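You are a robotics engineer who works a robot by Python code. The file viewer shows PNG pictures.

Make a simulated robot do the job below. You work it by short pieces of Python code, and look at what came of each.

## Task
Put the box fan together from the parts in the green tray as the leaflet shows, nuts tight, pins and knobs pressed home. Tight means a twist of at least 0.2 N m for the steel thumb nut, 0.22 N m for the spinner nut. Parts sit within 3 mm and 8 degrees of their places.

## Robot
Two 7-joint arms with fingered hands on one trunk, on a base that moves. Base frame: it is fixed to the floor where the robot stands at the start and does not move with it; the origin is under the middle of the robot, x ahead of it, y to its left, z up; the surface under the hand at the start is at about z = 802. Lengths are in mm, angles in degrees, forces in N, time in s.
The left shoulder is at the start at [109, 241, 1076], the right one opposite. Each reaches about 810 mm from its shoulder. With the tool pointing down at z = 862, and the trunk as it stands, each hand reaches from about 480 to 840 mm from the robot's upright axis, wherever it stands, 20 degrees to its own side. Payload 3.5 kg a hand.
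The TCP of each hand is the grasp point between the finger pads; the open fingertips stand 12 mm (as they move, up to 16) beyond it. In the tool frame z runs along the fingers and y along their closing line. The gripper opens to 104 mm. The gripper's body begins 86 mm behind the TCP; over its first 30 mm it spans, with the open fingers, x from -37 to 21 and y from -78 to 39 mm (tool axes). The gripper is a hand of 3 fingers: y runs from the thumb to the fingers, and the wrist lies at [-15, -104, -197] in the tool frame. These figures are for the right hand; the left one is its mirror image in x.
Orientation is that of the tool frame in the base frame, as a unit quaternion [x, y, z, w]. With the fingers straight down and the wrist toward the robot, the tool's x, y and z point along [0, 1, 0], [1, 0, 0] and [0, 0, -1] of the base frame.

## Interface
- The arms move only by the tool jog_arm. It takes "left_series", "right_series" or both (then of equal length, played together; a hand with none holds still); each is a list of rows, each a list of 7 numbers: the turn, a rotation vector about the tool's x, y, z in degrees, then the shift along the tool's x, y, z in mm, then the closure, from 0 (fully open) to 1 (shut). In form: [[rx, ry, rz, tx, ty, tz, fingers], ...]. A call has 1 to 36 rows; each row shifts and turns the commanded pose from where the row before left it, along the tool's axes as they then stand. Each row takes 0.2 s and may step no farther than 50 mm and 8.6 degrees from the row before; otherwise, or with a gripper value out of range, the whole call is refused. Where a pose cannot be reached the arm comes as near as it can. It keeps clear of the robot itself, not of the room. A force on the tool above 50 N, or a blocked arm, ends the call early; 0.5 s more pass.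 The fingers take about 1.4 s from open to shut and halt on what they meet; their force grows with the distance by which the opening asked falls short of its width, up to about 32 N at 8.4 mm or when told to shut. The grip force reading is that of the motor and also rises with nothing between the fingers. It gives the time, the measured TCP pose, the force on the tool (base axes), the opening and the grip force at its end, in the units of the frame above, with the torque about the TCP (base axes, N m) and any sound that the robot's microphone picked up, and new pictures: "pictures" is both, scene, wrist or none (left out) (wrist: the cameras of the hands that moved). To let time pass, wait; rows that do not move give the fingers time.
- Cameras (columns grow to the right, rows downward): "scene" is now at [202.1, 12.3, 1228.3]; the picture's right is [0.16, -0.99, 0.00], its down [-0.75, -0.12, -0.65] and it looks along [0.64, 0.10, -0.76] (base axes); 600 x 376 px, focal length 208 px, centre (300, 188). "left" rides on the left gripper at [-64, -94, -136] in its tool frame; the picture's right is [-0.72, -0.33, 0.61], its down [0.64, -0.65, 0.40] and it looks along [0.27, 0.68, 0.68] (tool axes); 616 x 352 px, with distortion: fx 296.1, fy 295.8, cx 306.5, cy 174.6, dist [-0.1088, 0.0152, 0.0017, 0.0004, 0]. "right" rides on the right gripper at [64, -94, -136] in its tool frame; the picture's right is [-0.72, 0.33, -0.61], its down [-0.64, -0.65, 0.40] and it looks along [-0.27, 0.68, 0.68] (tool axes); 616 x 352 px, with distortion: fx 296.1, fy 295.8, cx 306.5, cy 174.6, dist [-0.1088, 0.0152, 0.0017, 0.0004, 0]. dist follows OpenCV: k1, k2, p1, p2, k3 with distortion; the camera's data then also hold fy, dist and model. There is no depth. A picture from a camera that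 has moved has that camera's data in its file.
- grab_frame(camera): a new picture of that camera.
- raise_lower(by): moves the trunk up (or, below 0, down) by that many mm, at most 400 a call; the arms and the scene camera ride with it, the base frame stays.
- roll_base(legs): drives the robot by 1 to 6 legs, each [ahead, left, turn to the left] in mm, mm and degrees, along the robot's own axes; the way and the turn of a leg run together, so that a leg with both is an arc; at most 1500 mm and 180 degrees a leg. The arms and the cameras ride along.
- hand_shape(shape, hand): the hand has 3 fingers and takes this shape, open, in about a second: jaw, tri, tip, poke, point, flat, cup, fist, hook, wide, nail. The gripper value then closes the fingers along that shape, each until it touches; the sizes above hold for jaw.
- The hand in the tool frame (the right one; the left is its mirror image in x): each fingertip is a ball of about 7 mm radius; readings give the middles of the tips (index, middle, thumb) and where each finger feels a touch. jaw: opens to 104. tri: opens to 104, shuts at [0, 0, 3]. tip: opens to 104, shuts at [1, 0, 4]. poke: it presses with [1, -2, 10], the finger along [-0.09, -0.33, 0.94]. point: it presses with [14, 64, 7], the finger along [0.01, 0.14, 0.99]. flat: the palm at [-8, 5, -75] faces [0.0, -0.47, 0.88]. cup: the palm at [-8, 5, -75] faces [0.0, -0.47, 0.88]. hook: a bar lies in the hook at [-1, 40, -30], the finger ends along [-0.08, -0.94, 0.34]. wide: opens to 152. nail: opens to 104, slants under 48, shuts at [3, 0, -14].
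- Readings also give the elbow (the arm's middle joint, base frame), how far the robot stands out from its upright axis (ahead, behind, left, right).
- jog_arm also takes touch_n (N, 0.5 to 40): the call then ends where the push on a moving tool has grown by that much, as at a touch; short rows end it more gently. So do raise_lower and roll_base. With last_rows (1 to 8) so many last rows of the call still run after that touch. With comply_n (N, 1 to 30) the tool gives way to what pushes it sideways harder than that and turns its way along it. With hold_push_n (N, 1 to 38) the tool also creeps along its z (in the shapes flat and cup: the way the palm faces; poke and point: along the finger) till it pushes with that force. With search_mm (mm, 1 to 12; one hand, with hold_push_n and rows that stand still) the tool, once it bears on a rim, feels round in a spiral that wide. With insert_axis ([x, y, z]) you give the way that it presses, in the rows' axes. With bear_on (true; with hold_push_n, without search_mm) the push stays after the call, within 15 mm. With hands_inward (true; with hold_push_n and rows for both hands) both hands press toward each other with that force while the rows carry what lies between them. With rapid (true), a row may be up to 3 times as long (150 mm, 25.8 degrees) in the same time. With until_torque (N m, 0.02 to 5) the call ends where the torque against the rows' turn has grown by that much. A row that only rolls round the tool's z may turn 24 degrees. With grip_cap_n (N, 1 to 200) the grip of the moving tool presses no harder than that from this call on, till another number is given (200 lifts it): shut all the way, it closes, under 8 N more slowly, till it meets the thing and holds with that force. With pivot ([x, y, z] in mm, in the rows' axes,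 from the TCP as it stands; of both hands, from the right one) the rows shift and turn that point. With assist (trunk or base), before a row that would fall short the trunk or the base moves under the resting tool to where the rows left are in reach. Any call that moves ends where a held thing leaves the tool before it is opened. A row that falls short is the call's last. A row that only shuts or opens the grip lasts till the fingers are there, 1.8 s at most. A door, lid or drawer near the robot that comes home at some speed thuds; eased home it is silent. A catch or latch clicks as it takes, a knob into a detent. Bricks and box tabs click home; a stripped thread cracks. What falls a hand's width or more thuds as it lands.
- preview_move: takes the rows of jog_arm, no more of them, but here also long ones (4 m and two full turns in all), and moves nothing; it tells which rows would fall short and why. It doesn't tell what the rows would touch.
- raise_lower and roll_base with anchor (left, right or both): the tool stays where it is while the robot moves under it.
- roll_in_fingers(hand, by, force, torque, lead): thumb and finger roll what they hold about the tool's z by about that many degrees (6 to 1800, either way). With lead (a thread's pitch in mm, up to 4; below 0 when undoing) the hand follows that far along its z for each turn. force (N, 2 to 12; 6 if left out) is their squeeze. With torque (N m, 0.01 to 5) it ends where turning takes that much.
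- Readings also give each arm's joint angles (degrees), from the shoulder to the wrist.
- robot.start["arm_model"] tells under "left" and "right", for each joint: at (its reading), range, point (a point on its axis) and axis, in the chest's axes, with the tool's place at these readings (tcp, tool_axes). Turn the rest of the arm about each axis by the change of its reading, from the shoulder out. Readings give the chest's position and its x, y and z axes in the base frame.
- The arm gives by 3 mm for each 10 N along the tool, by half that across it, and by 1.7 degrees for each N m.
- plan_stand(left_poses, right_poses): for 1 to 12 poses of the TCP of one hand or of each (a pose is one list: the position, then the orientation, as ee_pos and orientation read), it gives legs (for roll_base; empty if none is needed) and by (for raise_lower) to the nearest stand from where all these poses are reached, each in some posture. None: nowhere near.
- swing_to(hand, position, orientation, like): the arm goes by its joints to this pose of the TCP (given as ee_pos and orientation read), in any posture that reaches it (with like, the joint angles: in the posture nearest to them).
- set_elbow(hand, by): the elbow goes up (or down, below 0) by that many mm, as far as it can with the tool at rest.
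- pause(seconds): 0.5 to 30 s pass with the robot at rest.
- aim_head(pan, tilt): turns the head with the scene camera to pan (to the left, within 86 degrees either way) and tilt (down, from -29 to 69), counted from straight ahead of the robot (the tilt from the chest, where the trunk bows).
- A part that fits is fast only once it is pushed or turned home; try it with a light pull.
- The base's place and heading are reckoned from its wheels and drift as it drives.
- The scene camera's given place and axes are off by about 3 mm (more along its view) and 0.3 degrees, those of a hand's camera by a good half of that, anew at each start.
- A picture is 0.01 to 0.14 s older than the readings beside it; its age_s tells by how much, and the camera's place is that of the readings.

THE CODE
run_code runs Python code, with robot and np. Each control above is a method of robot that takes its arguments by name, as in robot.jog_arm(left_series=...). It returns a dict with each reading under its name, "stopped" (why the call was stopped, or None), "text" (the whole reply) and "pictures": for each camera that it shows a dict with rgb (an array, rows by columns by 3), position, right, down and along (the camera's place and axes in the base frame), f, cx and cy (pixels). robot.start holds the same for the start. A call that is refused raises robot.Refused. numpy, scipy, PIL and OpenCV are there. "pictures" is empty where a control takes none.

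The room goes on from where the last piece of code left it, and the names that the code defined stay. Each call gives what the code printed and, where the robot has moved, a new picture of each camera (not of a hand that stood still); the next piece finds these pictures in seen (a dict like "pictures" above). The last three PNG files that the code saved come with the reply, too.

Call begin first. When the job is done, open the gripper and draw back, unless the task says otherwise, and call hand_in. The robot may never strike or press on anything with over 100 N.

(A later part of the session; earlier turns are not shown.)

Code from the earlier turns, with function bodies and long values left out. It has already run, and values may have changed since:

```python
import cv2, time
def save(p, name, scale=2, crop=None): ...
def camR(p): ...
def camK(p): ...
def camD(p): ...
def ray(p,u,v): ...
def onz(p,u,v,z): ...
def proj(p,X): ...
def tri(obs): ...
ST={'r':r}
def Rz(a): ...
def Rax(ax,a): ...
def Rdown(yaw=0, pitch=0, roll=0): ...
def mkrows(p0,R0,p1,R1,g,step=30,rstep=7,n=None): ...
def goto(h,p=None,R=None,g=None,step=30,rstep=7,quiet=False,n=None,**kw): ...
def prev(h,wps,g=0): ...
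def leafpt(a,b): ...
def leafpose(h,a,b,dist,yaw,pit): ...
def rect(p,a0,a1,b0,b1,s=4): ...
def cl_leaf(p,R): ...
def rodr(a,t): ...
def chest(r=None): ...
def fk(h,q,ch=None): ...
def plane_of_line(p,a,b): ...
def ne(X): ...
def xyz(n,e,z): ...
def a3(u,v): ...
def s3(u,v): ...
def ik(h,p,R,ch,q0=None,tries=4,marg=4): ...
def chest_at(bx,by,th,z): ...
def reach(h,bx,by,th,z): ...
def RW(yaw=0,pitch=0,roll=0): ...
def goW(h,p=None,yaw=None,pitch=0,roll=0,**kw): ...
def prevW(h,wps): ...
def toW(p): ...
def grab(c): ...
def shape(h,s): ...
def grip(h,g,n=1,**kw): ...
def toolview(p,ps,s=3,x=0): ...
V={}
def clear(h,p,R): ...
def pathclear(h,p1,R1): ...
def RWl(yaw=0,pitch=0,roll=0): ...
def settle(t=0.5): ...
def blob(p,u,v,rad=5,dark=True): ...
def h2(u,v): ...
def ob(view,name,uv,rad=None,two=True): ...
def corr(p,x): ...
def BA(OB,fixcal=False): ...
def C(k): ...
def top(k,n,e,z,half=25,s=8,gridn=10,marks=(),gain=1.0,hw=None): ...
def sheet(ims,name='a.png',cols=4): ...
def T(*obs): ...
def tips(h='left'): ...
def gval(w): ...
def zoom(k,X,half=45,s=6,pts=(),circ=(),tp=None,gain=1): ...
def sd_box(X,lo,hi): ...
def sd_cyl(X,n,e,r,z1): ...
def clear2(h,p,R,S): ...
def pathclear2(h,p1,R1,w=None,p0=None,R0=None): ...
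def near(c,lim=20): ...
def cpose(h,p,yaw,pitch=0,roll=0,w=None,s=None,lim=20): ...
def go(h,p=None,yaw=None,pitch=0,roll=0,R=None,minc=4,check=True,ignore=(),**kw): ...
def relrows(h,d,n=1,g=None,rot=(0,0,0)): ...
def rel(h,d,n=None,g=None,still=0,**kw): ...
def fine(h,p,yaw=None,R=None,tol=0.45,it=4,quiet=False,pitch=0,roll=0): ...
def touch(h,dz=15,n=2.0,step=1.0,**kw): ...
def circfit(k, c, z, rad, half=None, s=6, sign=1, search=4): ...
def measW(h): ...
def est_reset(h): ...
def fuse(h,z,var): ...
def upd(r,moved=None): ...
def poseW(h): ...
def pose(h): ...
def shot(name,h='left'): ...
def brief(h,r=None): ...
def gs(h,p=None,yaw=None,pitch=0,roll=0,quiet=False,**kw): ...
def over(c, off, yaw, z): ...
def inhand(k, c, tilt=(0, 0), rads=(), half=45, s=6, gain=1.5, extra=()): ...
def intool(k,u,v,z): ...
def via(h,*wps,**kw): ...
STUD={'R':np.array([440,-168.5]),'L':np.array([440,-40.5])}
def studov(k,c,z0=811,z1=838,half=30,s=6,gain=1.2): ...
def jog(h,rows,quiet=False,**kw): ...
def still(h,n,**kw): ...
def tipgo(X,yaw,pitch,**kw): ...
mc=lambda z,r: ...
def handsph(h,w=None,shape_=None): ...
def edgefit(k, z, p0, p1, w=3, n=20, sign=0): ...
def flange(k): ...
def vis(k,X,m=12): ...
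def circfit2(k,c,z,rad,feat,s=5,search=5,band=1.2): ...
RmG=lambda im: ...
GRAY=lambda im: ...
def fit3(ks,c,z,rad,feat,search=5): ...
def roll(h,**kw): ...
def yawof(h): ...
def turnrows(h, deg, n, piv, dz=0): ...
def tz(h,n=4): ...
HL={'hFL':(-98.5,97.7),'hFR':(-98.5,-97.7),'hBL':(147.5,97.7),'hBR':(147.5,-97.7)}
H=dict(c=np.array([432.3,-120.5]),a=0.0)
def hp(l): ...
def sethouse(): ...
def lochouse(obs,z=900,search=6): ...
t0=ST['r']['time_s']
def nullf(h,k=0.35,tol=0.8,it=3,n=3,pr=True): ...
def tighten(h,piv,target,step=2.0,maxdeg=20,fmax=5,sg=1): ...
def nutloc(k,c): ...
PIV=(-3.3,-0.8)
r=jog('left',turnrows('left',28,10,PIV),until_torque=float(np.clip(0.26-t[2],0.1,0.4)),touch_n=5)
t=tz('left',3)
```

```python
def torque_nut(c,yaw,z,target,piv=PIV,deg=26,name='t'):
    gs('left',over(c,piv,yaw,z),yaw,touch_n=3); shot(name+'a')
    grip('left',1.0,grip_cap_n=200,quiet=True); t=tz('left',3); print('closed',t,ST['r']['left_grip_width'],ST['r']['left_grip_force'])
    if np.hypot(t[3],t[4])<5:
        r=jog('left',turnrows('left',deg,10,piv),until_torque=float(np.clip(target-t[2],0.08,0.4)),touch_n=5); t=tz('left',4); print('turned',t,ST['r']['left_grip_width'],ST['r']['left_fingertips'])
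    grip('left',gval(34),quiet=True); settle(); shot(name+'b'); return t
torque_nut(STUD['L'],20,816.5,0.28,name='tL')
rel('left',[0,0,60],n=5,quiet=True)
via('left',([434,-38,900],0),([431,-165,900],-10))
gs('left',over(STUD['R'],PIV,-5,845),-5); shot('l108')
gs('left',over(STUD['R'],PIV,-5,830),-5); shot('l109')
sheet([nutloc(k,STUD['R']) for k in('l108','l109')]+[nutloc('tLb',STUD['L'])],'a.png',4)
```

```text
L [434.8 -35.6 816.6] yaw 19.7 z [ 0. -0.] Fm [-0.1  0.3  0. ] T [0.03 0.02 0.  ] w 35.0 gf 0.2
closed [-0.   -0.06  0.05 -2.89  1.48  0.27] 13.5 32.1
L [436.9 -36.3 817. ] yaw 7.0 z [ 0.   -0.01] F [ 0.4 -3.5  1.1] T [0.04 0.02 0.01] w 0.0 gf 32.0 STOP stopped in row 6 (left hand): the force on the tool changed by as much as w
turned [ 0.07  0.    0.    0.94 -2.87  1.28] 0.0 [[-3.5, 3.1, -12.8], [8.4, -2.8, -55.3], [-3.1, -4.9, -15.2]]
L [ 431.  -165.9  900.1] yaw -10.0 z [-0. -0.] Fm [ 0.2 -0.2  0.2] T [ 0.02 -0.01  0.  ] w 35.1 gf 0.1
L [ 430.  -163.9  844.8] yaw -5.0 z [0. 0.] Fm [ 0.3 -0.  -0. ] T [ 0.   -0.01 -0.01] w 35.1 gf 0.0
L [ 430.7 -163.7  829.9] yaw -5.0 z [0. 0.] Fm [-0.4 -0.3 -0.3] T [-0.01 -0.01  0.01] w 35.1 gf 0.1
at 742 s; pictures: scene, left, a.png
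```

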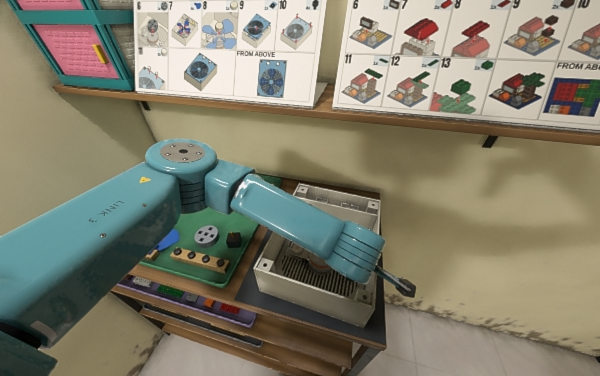

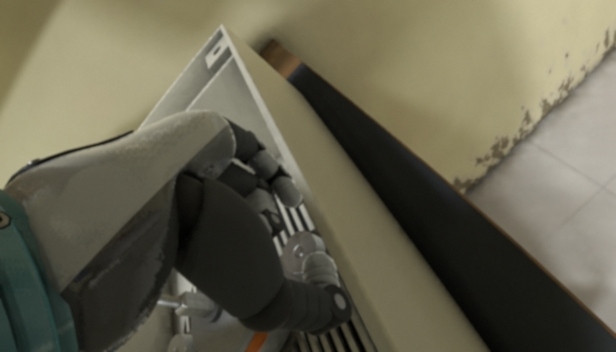

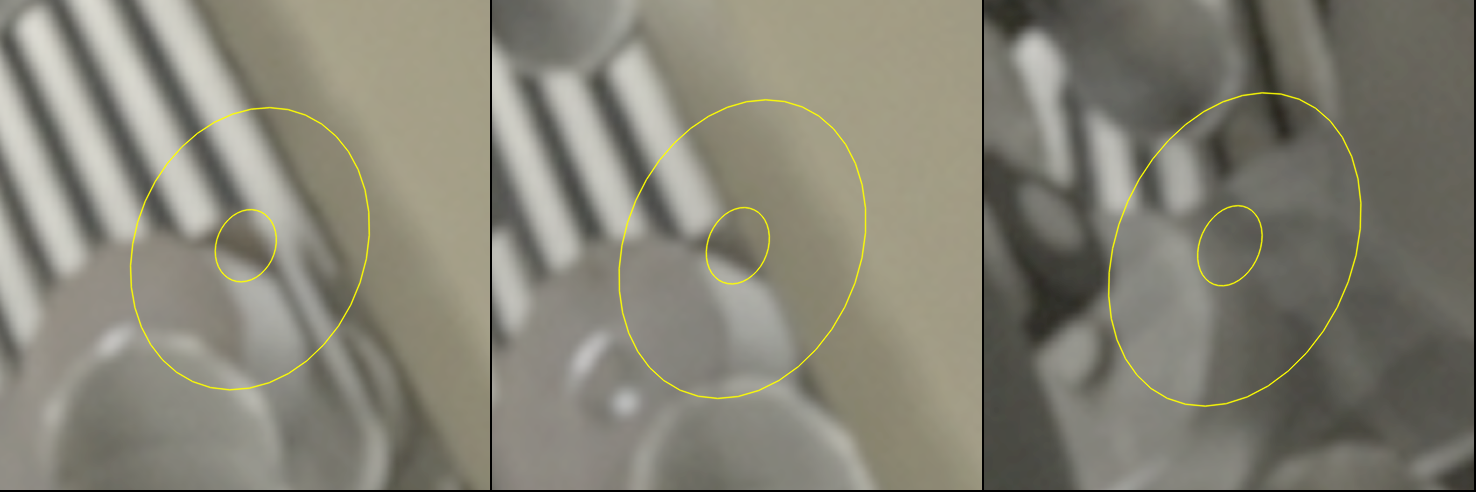

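```python
rel('left',[0,0,110],n=8,still=1,touch_n=5)
H['c']=H['c']+[-3,14]; sethouse()
gs('left',[450,25,990],-25,quiet=True); shot('l110')
gs('left',[500,5,965],-5,-5,quiet=True); shot('l111')
gs('left',[470,-45,945],-70,quiet=True); shot('l112')
lochouse([('l110',['hFL','hBR']),('l111',['hBR']),('l112',['hFR','hBL'])],search=9)
sheet([top(k,460,-95,900,170,2,20,hw=140,marks=[(*hp(l),4.6) for l in HL.values()]) for k in('l110','l111','l112')],'a.png',3)
```

```text
L [ 430.4 -163.4  940. ] yaw -5.0 z [0. 0.] F [ 0.8 -0.4  0. ] T [-0.    0.02 -0.02] w 35.1 gf 0.0
H {'c': array([426.74, -85.99]), 'a': -1.948682406643256} res [[-3.6, 0.4], [1.5, -5.0], [0.7, -4.0], [2.0, 3.1], [-0.6, 5.5]]
at 753 s; pictures: scene, left, a.png
```

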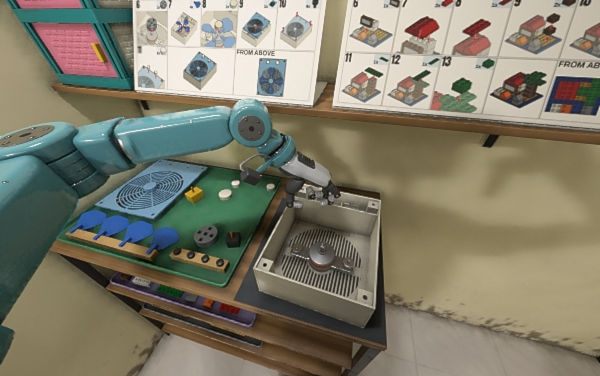

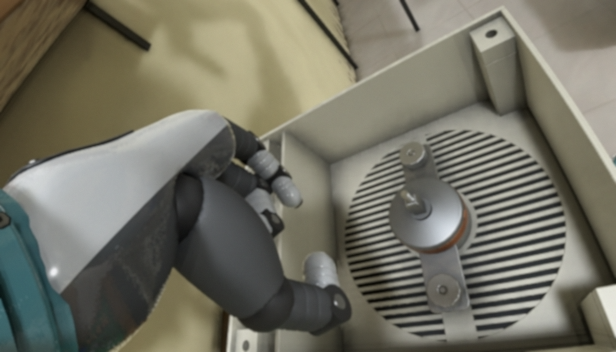

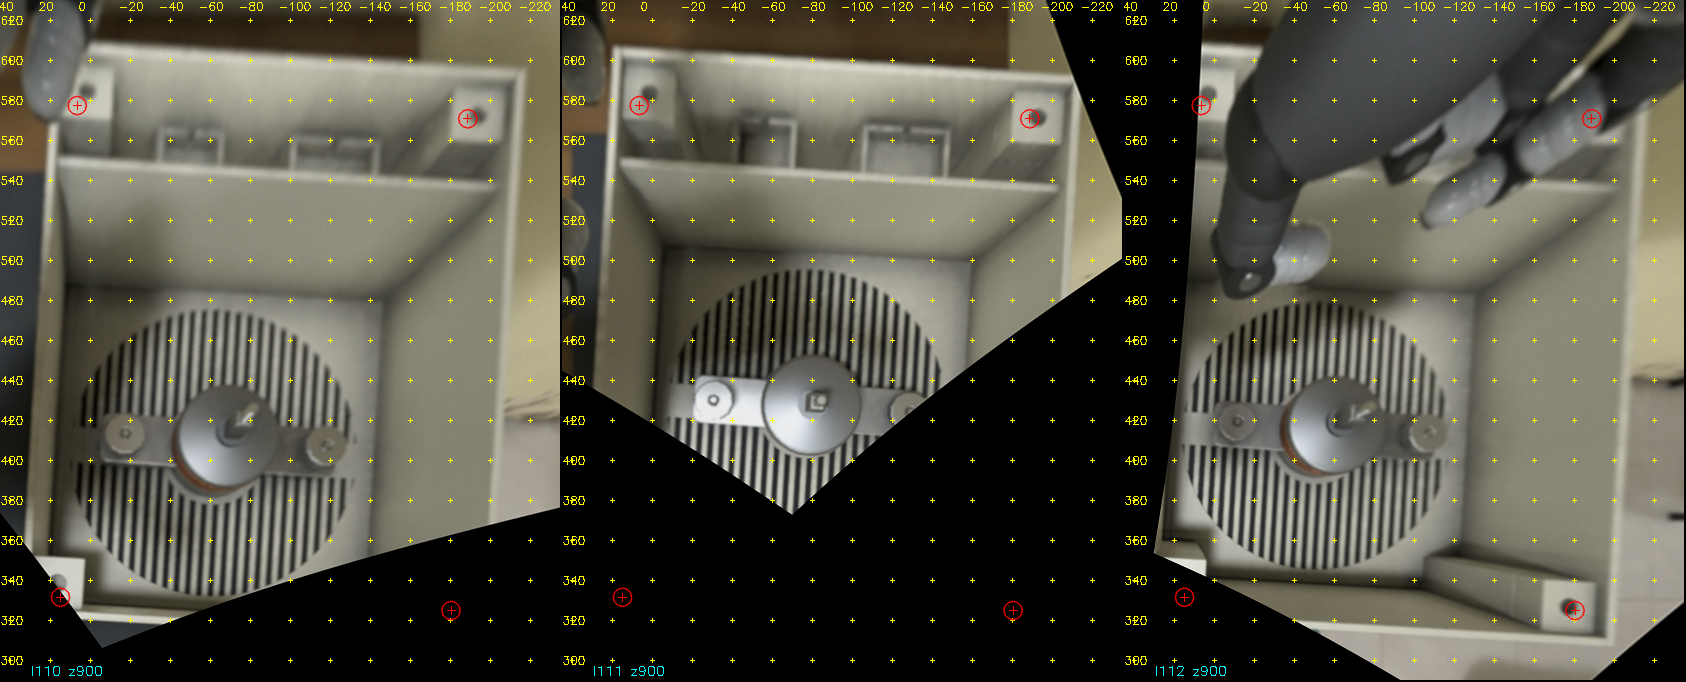

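```python
H['c']=np.array([431,-86.7]); H['a']=-3.5
lochouse([('l110',['hBL','hBR']),('l111',['hBL','hBR']),('l112',['hFR'])],search=5)
STUD['L']=hp((0,64)); STUD['R']=hp((0,-64.2)); print(STUD)
print(poseW('right')[0],ST['r']['right_joint angles'])
w=hp((88,-112.7)); yr=90+H['a']
for pit in(10,15,20): print(pit,cpose('right',[*w,890],yr,pit,w=30,s='jaw',lim=30))
prevW('right',[([400,-330,1000],50,10),([w[0]-20,w[1]-10,935],yr,20),([*w,890],yr,15)])
```

```text
H {'c': array([430.82, -86.42]), 'a': -3.6264746415285947} res [[0.1, -0.2], [0.5, -0.4], [-0.9, -0.5], [-0.3, 0.5], [0.6, 0.6]]
{'R': array([ 426.76, -150.49]), 'L': array([434.87, -22.55])}
[ 328.44 -401.58 1110.7 ] [103.1, 65.3, -37.5, 138.0, 94.9, -113.8, 67.3]
10 {'hR': 7.6, 'shelf': 8.7, 'hP': 10.0}
15 {'hR': 7.5, 'hP': 10.1, 'shelf': 20.5}
20 {'hR': 7.2, 'hP': 10.4}
every row is in reach
right fingertips at the last pose, as now bent (base frame): [[471.0, -268.0, 889.0], [488.0, -271.0, 889.0], [473.0, -287.0, 885.0]]
at 753 s; pictures: scene
```

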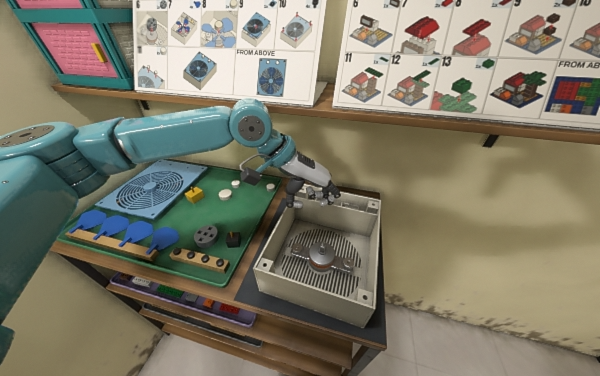

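```python
gs('left',[440,0,945],-20,quiet=True)
est_reset('right'); grip('right',gval(32),quiet=True)
via('right',([400,-330,1010],45,10)); shot('r1','right')
via('right',([470,-230,960],75,20)); shot('r2','right')
gs('right',[w[0],w[1],930],yr,20); shot('r3','right')
gs('right',[*w,890],yr,17,touch_n=4); shot('r4','right')
grip('right',1.0,grip_cap_n=25); nullf('right',k=0.3,tol=1.2)
sheet([top(k,460,-95,900,170,2,20,hw=140,marks=[(*hp(l),4.6) for l in HL.values()]) for k in('r1','r2','r3')],'a.png',3)
```

```text
R [ 399.1 -329.4 1010.1] yaw 45.0 z [0.12 0.12] Fm [-0.1 -0.2 -0.5] T [ 0.01  0.01 -0.03] w 32.3 gf 0.0
R [ 471.8 -229.3  961.5] yaw 75.0 z [0.09 0.33] Fm [-0.3 -0.2 -0. ] T [ 0.02 -0.01  0.02] w 32.3 gf 0.1
Traceback (most recent call last):
  File "code85", line 6, in <module>
    gs('right',[w[0],w[1],930],yr,20); shot('r3','right')
    ~~^^^^^^^^^^^^^^^^^^^^^^^^^^^^^^^
  File "code32", line 44, in gs
    go(h,p,yaw,pitch,roll,quiet=True,**kw); r=settle()
    ~~^^^^^^^^^^^^^^^^^^^^^^^^^^^^^^^^^^^^
  File "code24", line 39, in go
    if min(c.values())<minc: raise RuntimeError('clearance %s'%near(c))
                             ^^^^^^^^^^^^^^^^^^^^^^^^^^^^^^^^^^^^^^^^^^
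RuntimeError: clearance {'shelf': -1.9}
at 761 s; pictures: scene, right, left
```

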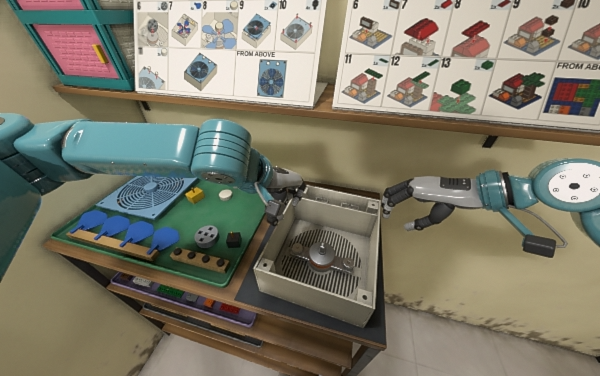

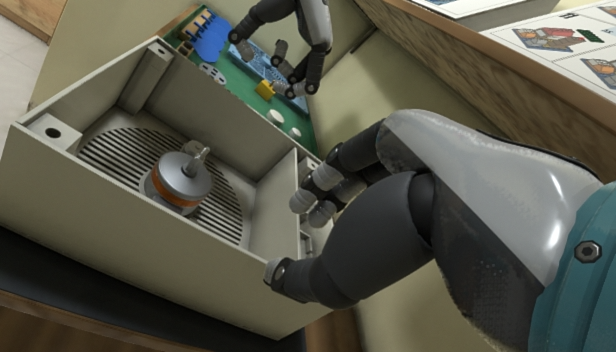

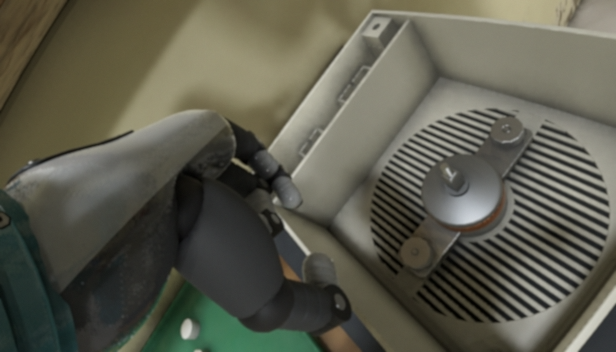

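```python
w0=hp((50,-112.7))
gs('right',[*w0,930],yr,20); shot('r3','right')
gs('right',[*w0,892],yr,18,touch_n=4)
gs('right',[*w,890],yr,18,touch_n=4); shot('r4','right')
grip('right',1.0,grip_cap_n=25); nullf('right',k=0.3,tol=1.2)
sheet([top(k,460,-95,900,170,2,20,hw=140,marks=[(*hp(l),4.6) for l in HL.values()]) for k in('r1','r2','r3')],'a.png',3)
```

```text
R [ 473.6 -202.6  929.6] yaw 86.4 z [0.02 0.34] Fm [-0.2  0.5  0.4] T [0.   0.   0.02] w 32.3 gf 0.1
R [ 473.4 -202.3  892.3] yaw 86.4 z [0.02 0.32] Fm [ 0.  -0.3  0. ] T [-0.    0.02  0.01] w 32.3 gf 0.0
R [ 511.1 -204.6  889.8] yaw 86.4 z [0.01 0.3 ] Fm [-0.  -0.1 -0. ] T [-0.01  0.01  0.03] w 32.3 gf 0.1
R [ 509.2 -203.9  889. ] yaw 86.3 z [0.01 0.3 ] Fm [-0.3 -0.   0.1] T [-0.07  0.03  0.  ] w 0.0 gf 25.2
    right_touch: [[5.1, -0.9, 3.3], [-11.1, 1.3, 1.7], [0.0, -3.8, 3.7]]
   null [-0.06  0.    0.   -2.88 -0.34 -2.37] 0.0 24.8
   null [-0.08  0.01  0.01 -2.62 -0.26 -2.13] 0.0 25.5
   null [-0.06  0.01  0.01 -1.38 -0.04  0.2 ] 0.0 25.5
at 773 s; pictures: scene, right, a.png
```

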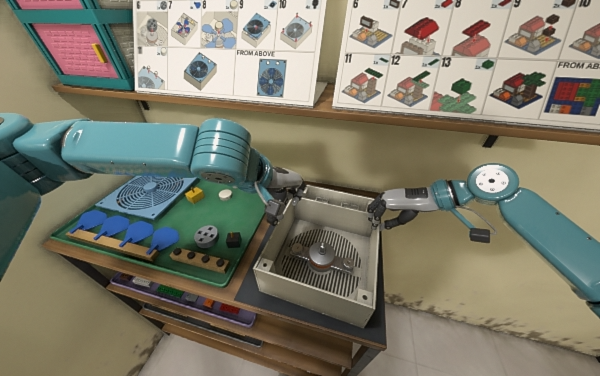

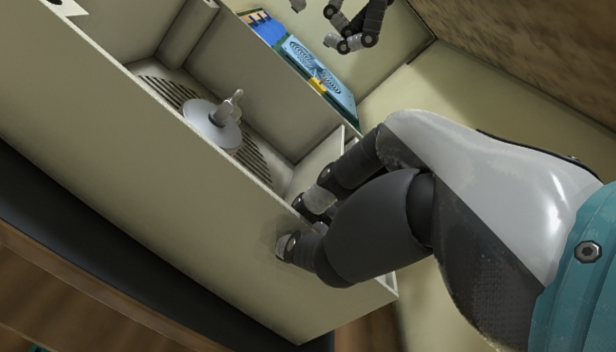

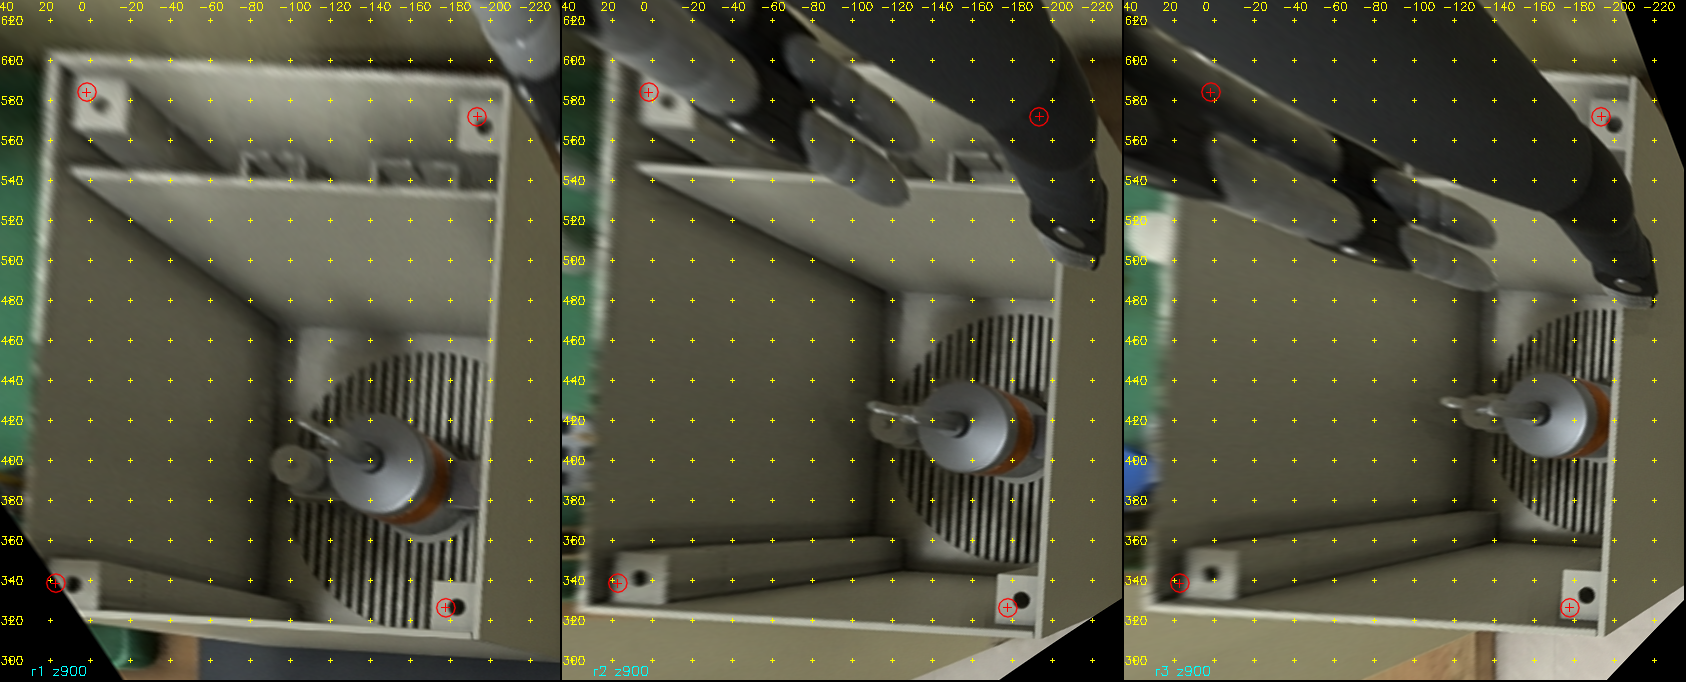

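```python
_c2=clear2
def clear2(h,p,R,S):
    out=_c2(h,p,R,S); o='right' if h=='left' else 'left'; po,Ro=poseW(o); So=handsph(o); X=p+S[:,:3]@R.T; Y=po+So[:,:3]@Ro.T
    out['otherhand']=float((np.linalg.norm(X[:,None]-Y[None],axis=2)-S[:,3][:,None]-So[:,3][None]).min()); return out
for y in(10,0,-10,-20,-30): print(y,cpose('left',over(STUD['R'],PIV,y,816.5),y,w=34))
via('left',([430,-60,940],-15),([427,-147,915],-10))
gs('left',over(STUD['R'],PIV,-8,850),-8); shot('l113')
gs('left',over(STUD['R'],PIV,-8,830),-8); shot('l114'); brief('right')
sheet([nutloc(k,STUD['R']) for k in('l113','l114')],'a.png',4)
```

```text
10 {'motor': 9.2, 'hR': 19.4}
0 {'motor': 11.8}
-10 {'motor': 12.7}
-20 {'motor': 14.0}
-30 {'hR': 11.9, 'motor': 15.6}
L [ 426.1 -145.7  914.1] yaw -10.4 z [-0. -0.] Fm [0.1 0.1 0.1] T [-0.01 -0.04 -0.01] w 35.1 gf 0.0
    right_touch: [[5.3, 1.2, 2.6], [-11.2, 0.9, 2.1], [-0.4, -4.2, 3.5]]
L [ 428.9 -147.6  849.8] yaw -8.0 z [0. 0.] Fm [0.  0.3 0.1] T [-0.05 -0.03  0.  ] w 35.1 gf 0.1
    right_touch: [[5.2, 1.4, 2.3], [-12.2, 1.0, 2.1], [-0.2, -4.0, 5.0]]
L [ 428.1 -147.4  830.4] yaw -8.0 z [0. 0.] Fm [ 0.1 -0.2 -0. ] T [0.   0.   0.02] w 35.1 gf 0.1
    right_touch: [[5.2, 1.2, 2.8], [-13.4, 0.8, 2.6], [0.5, -3.9, 4.3]]
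R [ 508.8 -204.2  889.7] yaw 86.3 z [0.01 0.3 ] Fm [ 0.9  0.6 -0.2] T [-0.03 -0.01 -0.02] w 0.0 gf 24.9
    right_touch: [[5.2, 1.2, 2.8], [-13.4, 0.8, 2.6], [0.5, -3.9, 4.3]]
at 779 s; pictures: scene, left, a.png
```

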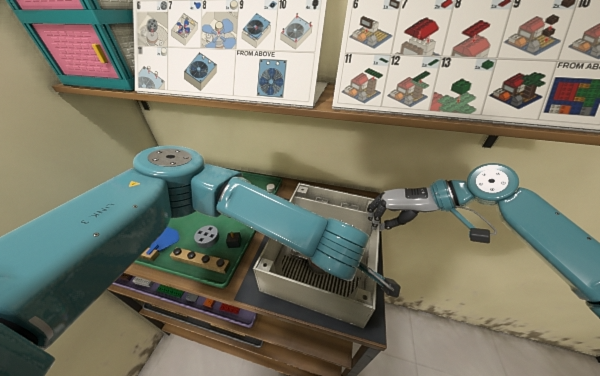

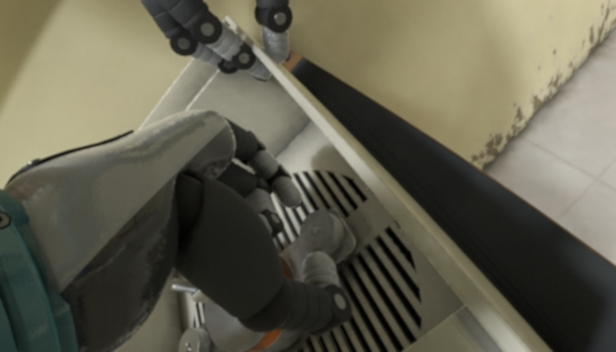

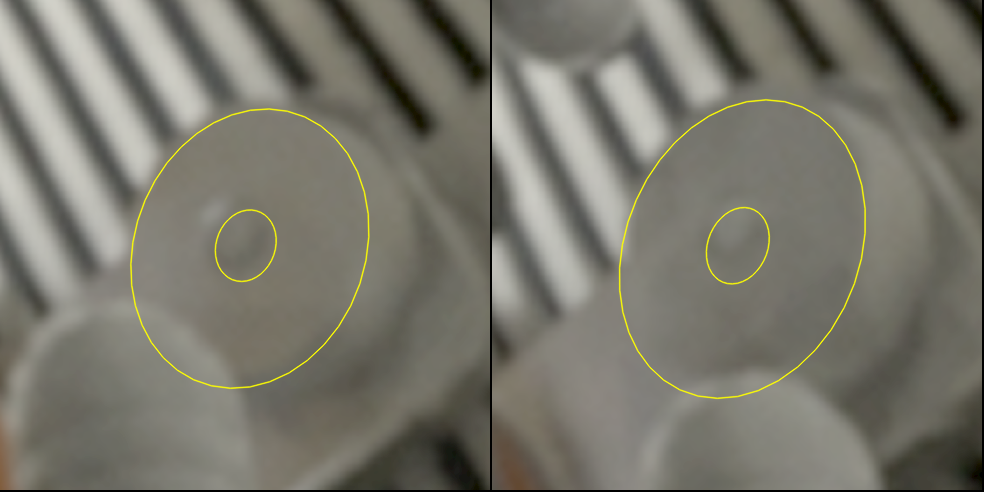

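```python
STUD['R']=np.array([427.4,-150.5]); PIV=(-3.0,-0.8)
def torque_nut(c,yaw,z,target,piv=PIV,deg=22,name='t',wmin=15.3):
    gs('left',over(c,piv,yaw,z),yaw,touch_n=3,quiet=True); shot(name+'a')
    grip('left',1.0,grip_cap_n=200,quiet=True); t=tz('left',3); w=ST['r']['left_grip_width']; print('closed',t,w,ST['r']['left_grip_force'],ST['r']['left_fingertips'])
    if np.hypot(t[3],t[4])<4 and w>=wmin:
        r=jog('left',turnrows('left',deg,10,piv),until_torque=float(np.clip(target-t[2],0.08,0.4)),touch_n=5,quiet=True); print(r['stopped'],yawof('left')); t=tz('left',4); print('turned',t,ST['r']['left_grip_width'],ST['r']['left_fingertips'])
    else: print('not turned')
    grip('left',gval(34),quiet=True); settle(); shot(name+'b'); return t
torque_nut(STUD['R'],0,816.3,0.27,name='tR'); brief('right')
sheet([nutloc(k,STUD['R']) for k in('tRa','tRb')],'a.png',4)
```

```text
closed [-0.12 -0.05  0.01 -0.92  5.63  1.6 ] 15.4 32.1 [[-3.6, 14.1, -14.9], [9.3, -3.2, -58.1], [-0.8, -15.2, -16.2]]
not turned
R [ 509.5 -204.4  890. ] yaw 86.3 z [0.01 0.3 ] Fm [ 1.4 -1.  -0.2] T [-0.09  0.03 -0.01] w 0.0 gf 25.1
    right_touch: [[5.5, 0.4, 2.8], [-10.4, 0.2, 1.9], [0.1, -4.5, 3.2]]
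at 787 s; pictures: scene, left, a.png
```

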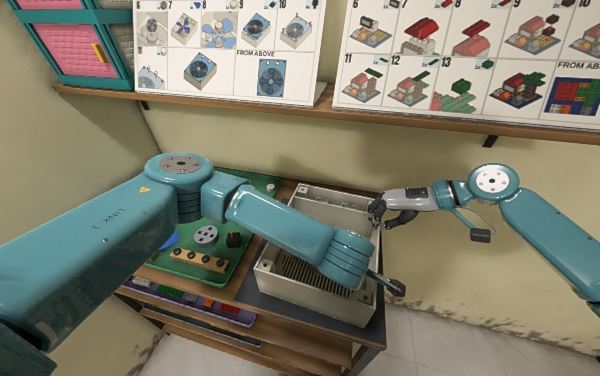

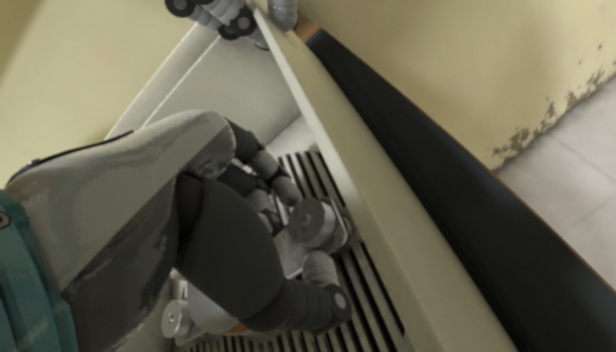

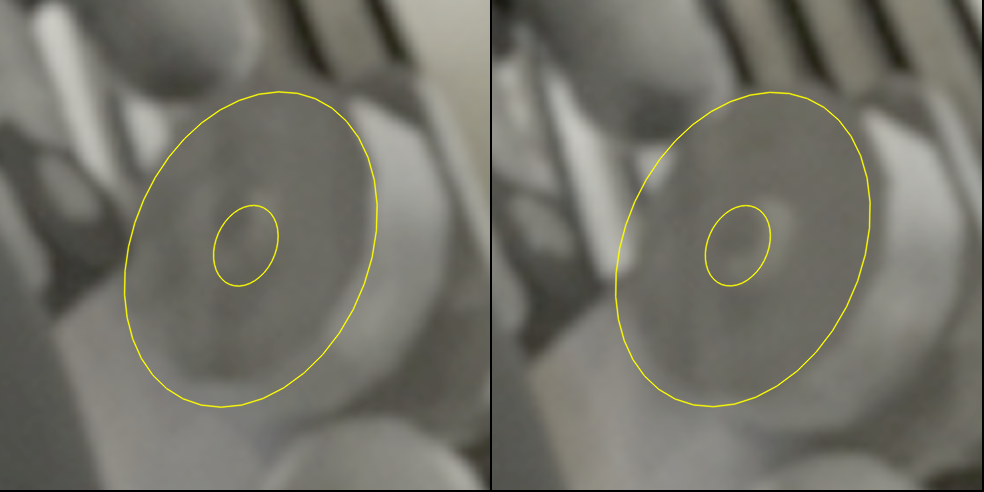

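```python
def fixedzoom(k,u=304,v=225,half=35,s=7,gain=1.8):
    M=np.array([[s,0,-(u-half)*s],[0,s,-(v-half)*s]],float); im=cv2.warpAffine(V[k]['rgb'],M,(int(2*half*s),)*2,flags=cv2.INTER_CUBIC).astype(float); im=np.clip((im-im.min())/(np.percentile(im,97)-im.min()),0,1)*255; im=im.astype(np.uint8)
    P,R=V[k]['tcp']; a=np.linspace(0,2*np.pi,40)
    for rad in(12.5,3.2):
        Q=P+np.stack([-3+rad*np.cos(a),-0.8+rad*np.sin(a),-20.5+0*a],1)@R.T; cv2.polylines(im,[np.round((proj(C(k),Q)-[u-half,v-half])*s*16).astype(np.int32)],True,(255,255,0),1,cv2.LINE_AA,4)
    cv2.putText(im,k,(5,15),0,0.5,(0,255,255),1); return im
sheet([fixedzoom(k) for k in('l104','tLa','l100','tRa','tRb','l77')],'a.png',3)
for k in('l104','tLa','l100','tRa','tRb'): print(k,V[k]['tcp'][0])
```

```text
l104 [433.72 -35.53 816.43]
tLa [434.85 -35.33 816.78]
l100 [434.83 -35.45 817.14]
tRa [ 428.6  -147.23  815.81]
tRb [ 426.83 -144.17  814.8 ]
at 787 s; pictures: a.png
```

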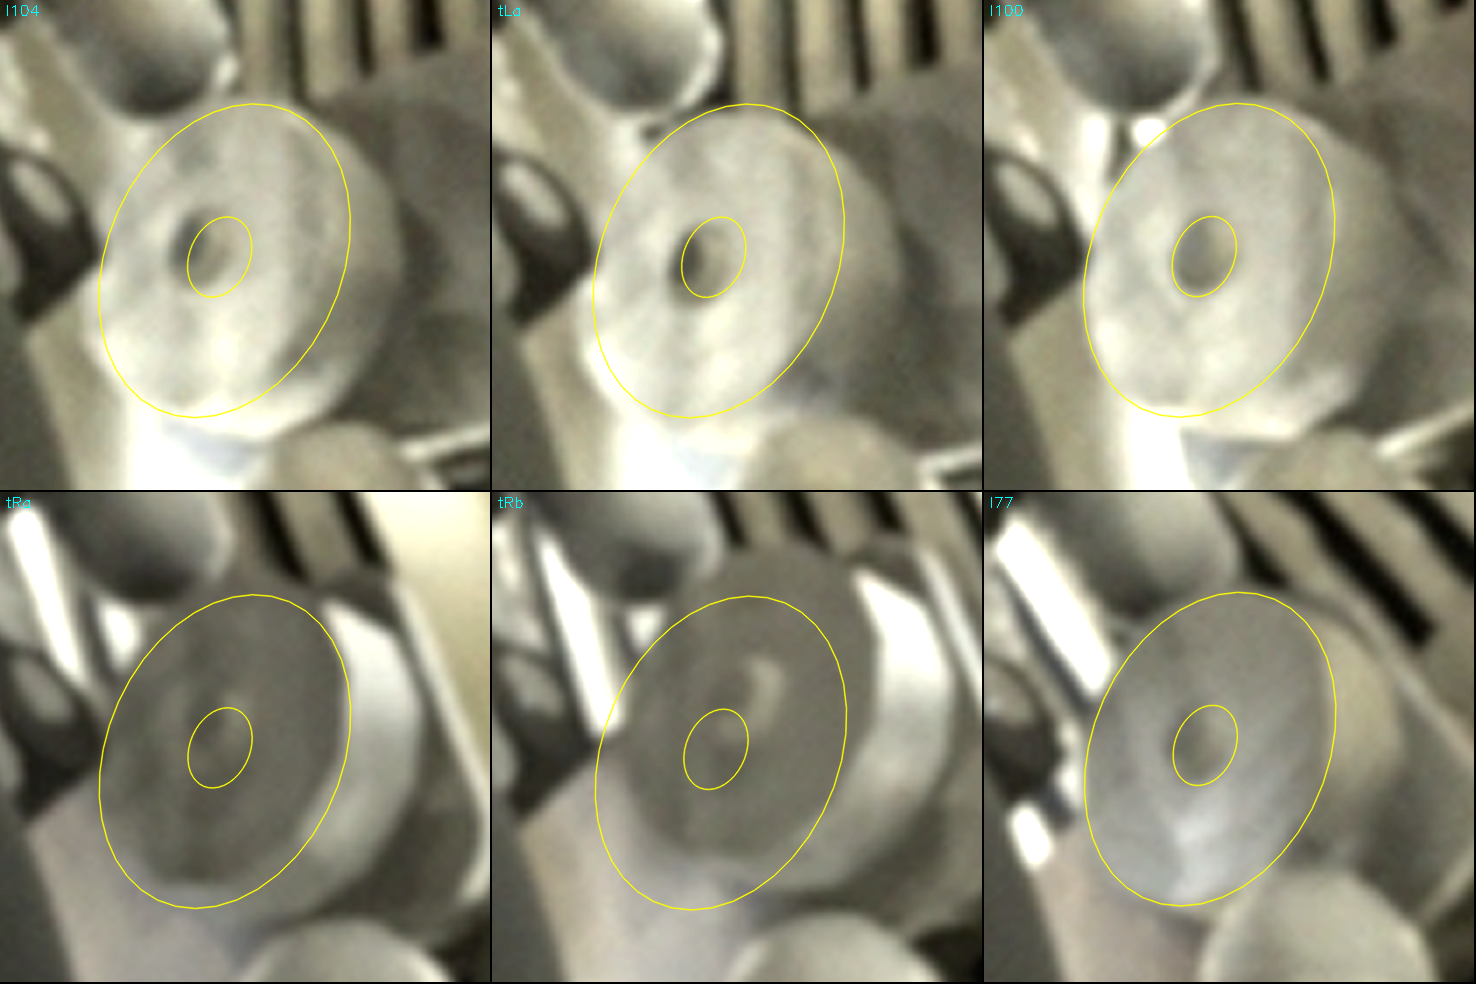

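```python
STUD['R']=np.array([427.8,-151.3]); PIV=(-2.8,-0.5)
gs('left',over(STUD['R'],PIV,-2,816.4),-2); shot('l115')
sheet([fixedzoom(k) for k in('l115','l104')],'a.png',3)
```

```text
L [ 429.6 -153.4  817.6] yaw -2.2 z [0. 0.] Fm [ 0.3  0.2 -0.2] T [ 0.01 -0.01  0.01] w 35.2 gf 0.0
    right_touch: [[6.0, 0.3, 2.6], [-11.1, -0.2, 1.9], [-0.2, -3.9, 4.2]]
at 788 s; pictures: scene, left, a.png
```

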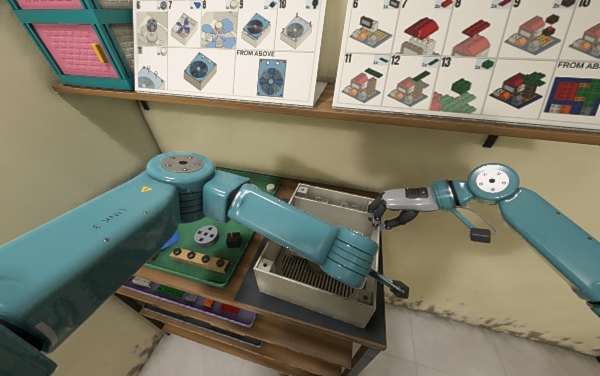

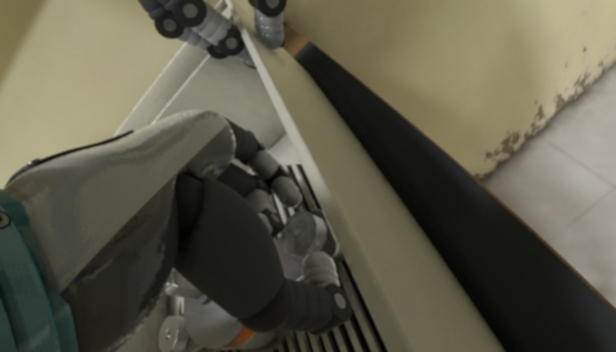

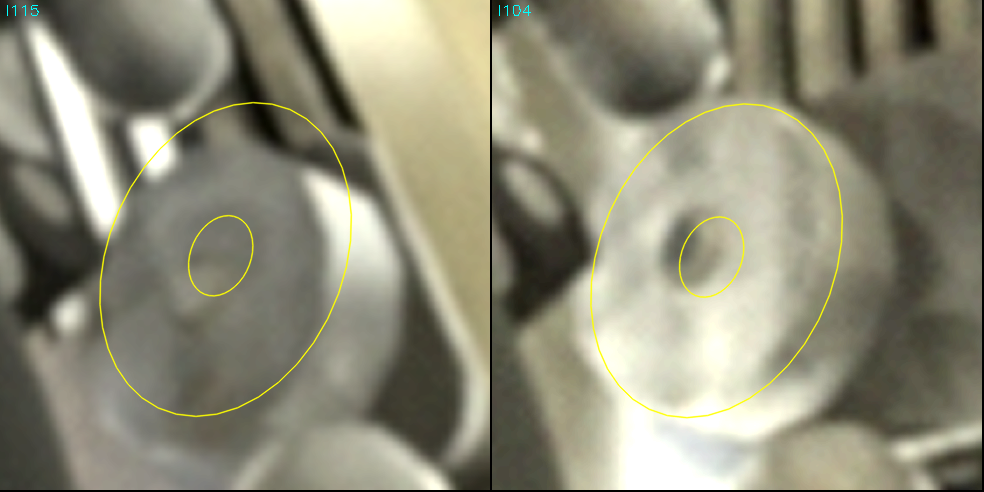

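```python
rel('left',[-1.5,3.3,-1.2],n=2,still=3); shot('l116')
sheet([fixedzoom(k) for k in('l116','l104')],'a.png',3)
```

```text
L [ 428.  -149.8  816. ] yaw -2.2 z [0. 0.] Fm [ 0.1 -0.1 -0.1] T [-0.03  0.01  0.03] w 35.2 gf 0.0
    right_touch: [[6.1, -0.4, 3.3], [-10.7, 0.6, 2.3], [0.6, -3.4, 4.7]]
at 789 s; pictures: scene, left, a.png
```

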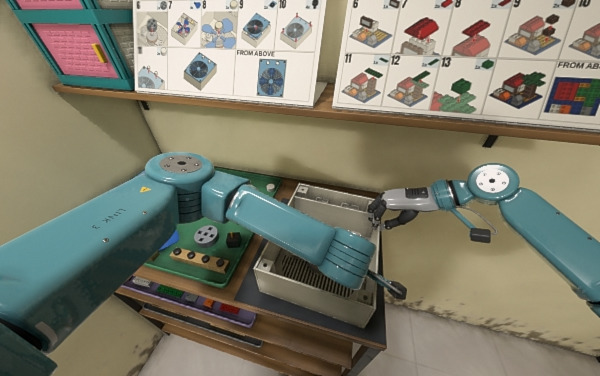

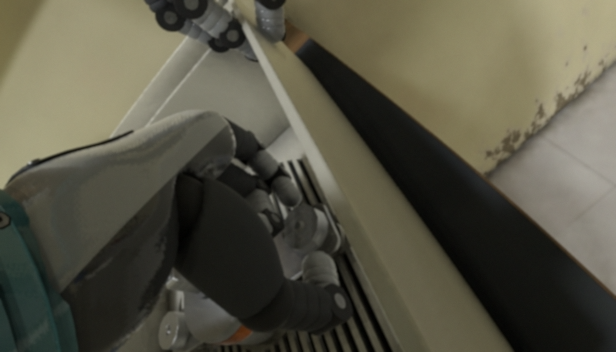

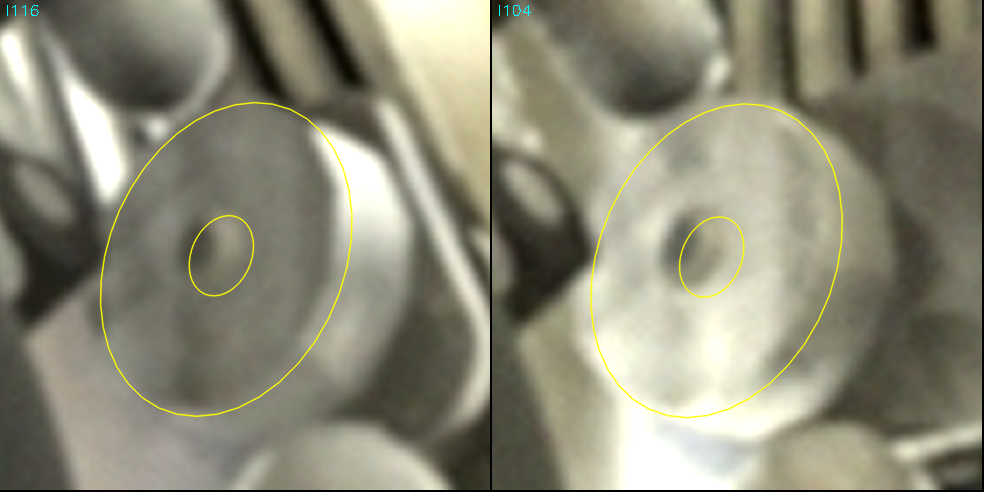

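```python
def torque_here(target,piv=PIV,deg=22,name='t',wmin=15.0):
    grip('left',1.0,grip_cap_n=200,quiet=True); t=tz('left',2); w=ST['r']['left_grip_width']; print('closed',t,w,ST['r']['left_grip_force'],ST['r']['left_fingertips'])
    if abs(t[4])<4 and w>=wmin:
        r=jog('left',turnrows('left',deg,10,piv),until_torque=float(np.clip(target-t[2],0.08,0.4)),touch_n=5,quiet=True); print(r['stopped'],yawof('left'),r['left_wrist_torque']); t=tz('left',4); print('turned',t,ST['r']['left_grip_width'],ST['r']['left_fingertips'])
    else: print('not turned')
    grip('left',gval(34),quiet=True); settle(); shot(name); return t
torque_here(0.27,name='l117'); brief('left'); brief('right')
sheet([fixedzoom(k) for k in('l116','l117')],'a.png',3)
```

```text
closed [ 0.11 -0.04 -0.01 -0.62 -6.21  0.05] 14.3 32.2 [[-2.9, 13.1, -15.1], [9.6, -2.1, -58.8], [-5.0, -15.5, -15.2]]
not turned
L [ 427.5 -150.2  815.9] yaw -2.2 z [0. 0.] Fm [ 0.3 -0.1  0. ] T [ 0.03  0.01 -0.01] w 36.5 gf 0.1
    right_touch: [[6.3, -0.2, 2.4], [-11.3, 0.8, 2.3], [0.6, -4.5, 4.1]]
R [ 509.8 -204.3  890.2] yaw 86.3 z [0.01 0.3 ] Fm [-0.4  0.8 -0.4] T [-0.06  0.   -0.01] w 0.0 gf 24.7
    right_touch: [[6.3, -0.2, 2.4], [-11.3, 0.8, 2.3], [0.6, -4.5, 4.1]]
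at 794 s; pictures: scene, a.png
```

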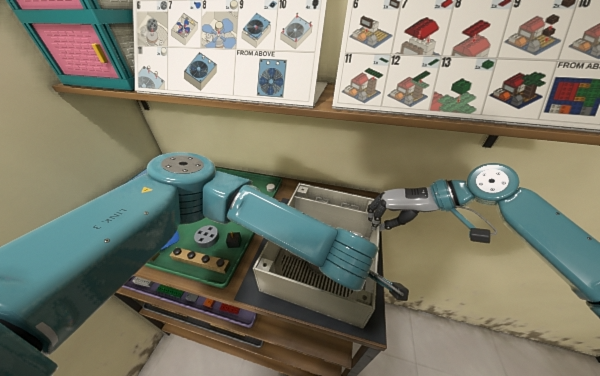

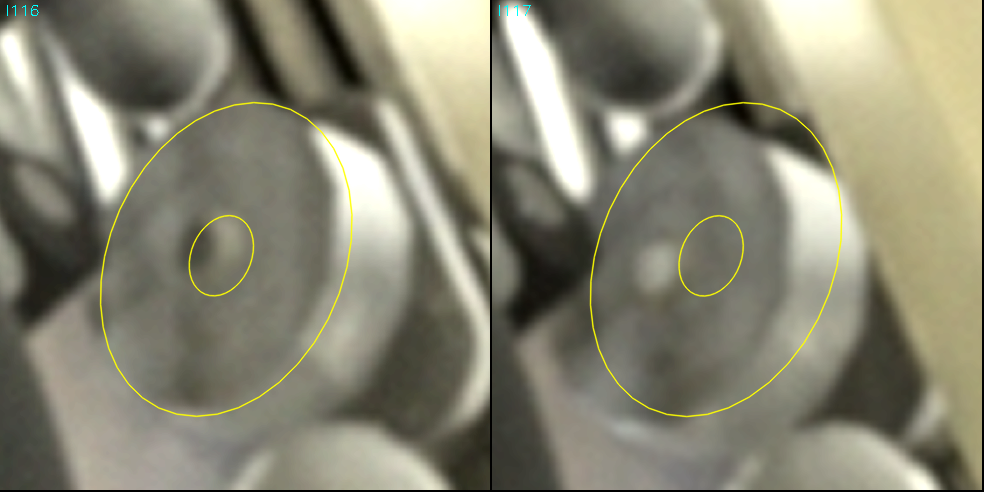

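```python
rel('left',[0,0,45],n=5,quiet=True)
shape('left','tri'); grip('left',gval(36),quiet=True)
STUD['R']=np.array([427.3,-149.5])
for y in(10,0,-15,-30): print(y,cpose('left',over(STUD['R'],(0,2.5),y,835),y,w=34))
gs('left',over(STUD['R'],(0,2.5),-4,850),-4,quiet=True); shot('l118')
sheet([nutloc('l118',STUD['R'])],'a.png')
```

```text
10 {'motor': 11.7}
0 {'motor': 15.9}
-15 {}
-30 {'hR': 14.2, 'motor': 16.2}
at 799 s; pictures: scene, left, a.png
```

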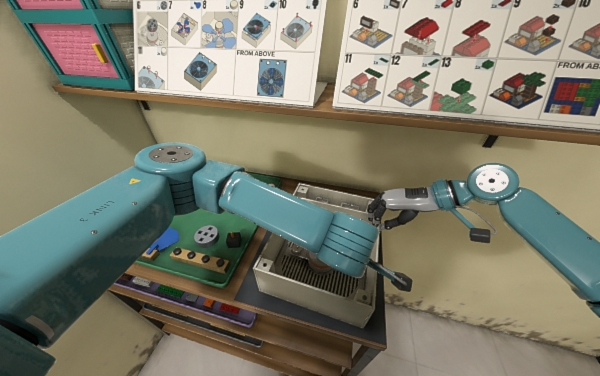

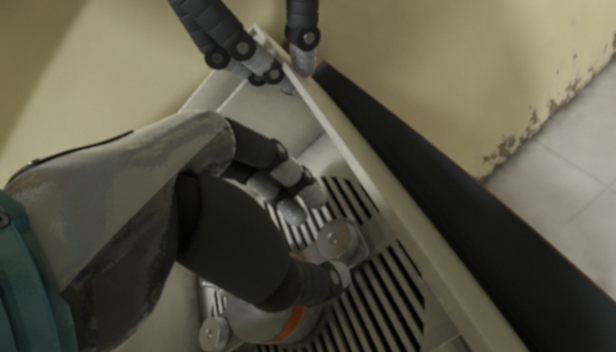

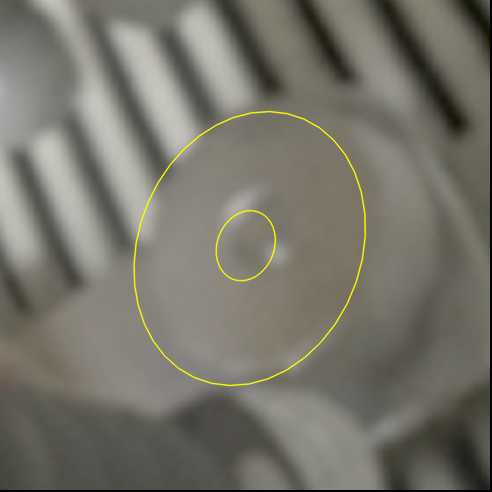

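```python
STUD['R']=np.array([427.9,-150.2])
gs('left',over(STUD['R'],(0,2.5),-4,834.5),-4,touch_n=3)
for cap in(10,20,200):
    grip('left',1.0,grip_cap_n=cap,quiet=True); t=tz('left',3); r=ST['r']; print(cap,t,r['left_grip_width'],r['left_grip_force'],r['left_fingertips'],r.get('left_touch'))
    if np.hypot(t[3],t[4])>6 or r['left_grip_width']<6: grip('left',gval(36)); break
shot('l119'); sheet([nutloc('l119',STUD['R'])],'a.png')
```

```text
L [ 425.7 -150.1  834.8] yaw -4.0 z [0. 0.] Fm [ 0.2 -0.  -0. ] T [0.03 0.02 0.02] w 35.7 gf 0.1
    right_touch: [[6.1, 0.7, 3.7], [-11.0, -0.1, 2.6], [-0.3, -4.2, 4.6]]
10 [ 0.   -0.01 -0.02  0.99  0.12  0.53] 17.1 7.2 [[-8.6, 15.8, 4.5], [9.4, 15.2, 2.5], [1.2, -16.6, 2.8]] [[-7.5, 10.8, 4.3], [7.5, 10.9, 2.3], [-0.9, -12.0, 2.6]]
20 [-0.01 -0.03 -0.05  0.02  0.54  0.6 ] 14.7 14.6 [[-8.9, 14.1, 4.4], [9.2, 13.7, 3.6], [1.5, -14.4, 3.2]] [[-8.4, 11.2, 3.8], [8.1, 10.5, 2.8], [-0.3, -11.5, 2.5]]
200 [0.15 0.01 0.22 1.35 7.32 8.13] 3.0 31.8 [[-11.8, 12.0, 4.3], [13.2, 2.9, 0.3], [5.9, 0.2, -1.1]] [[-11.8, 10.7, 4.7], None, [7.2, -1.1, 6.0]]
L [ 427.7 -146.5  838.5] yaw -2.8 z [0.01 0.01] Fm [4.7 1.6 4.7] T [-0.01 -0.03 -0.02] w 40.4 gf 0.2
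    right_touch: [[4.5, 0.4, 2.5], [-10.2, 0.2, 2.2], [-0.9, -4.7, 3.9]]
at 810 s; pictures: scene, left, a.png
```

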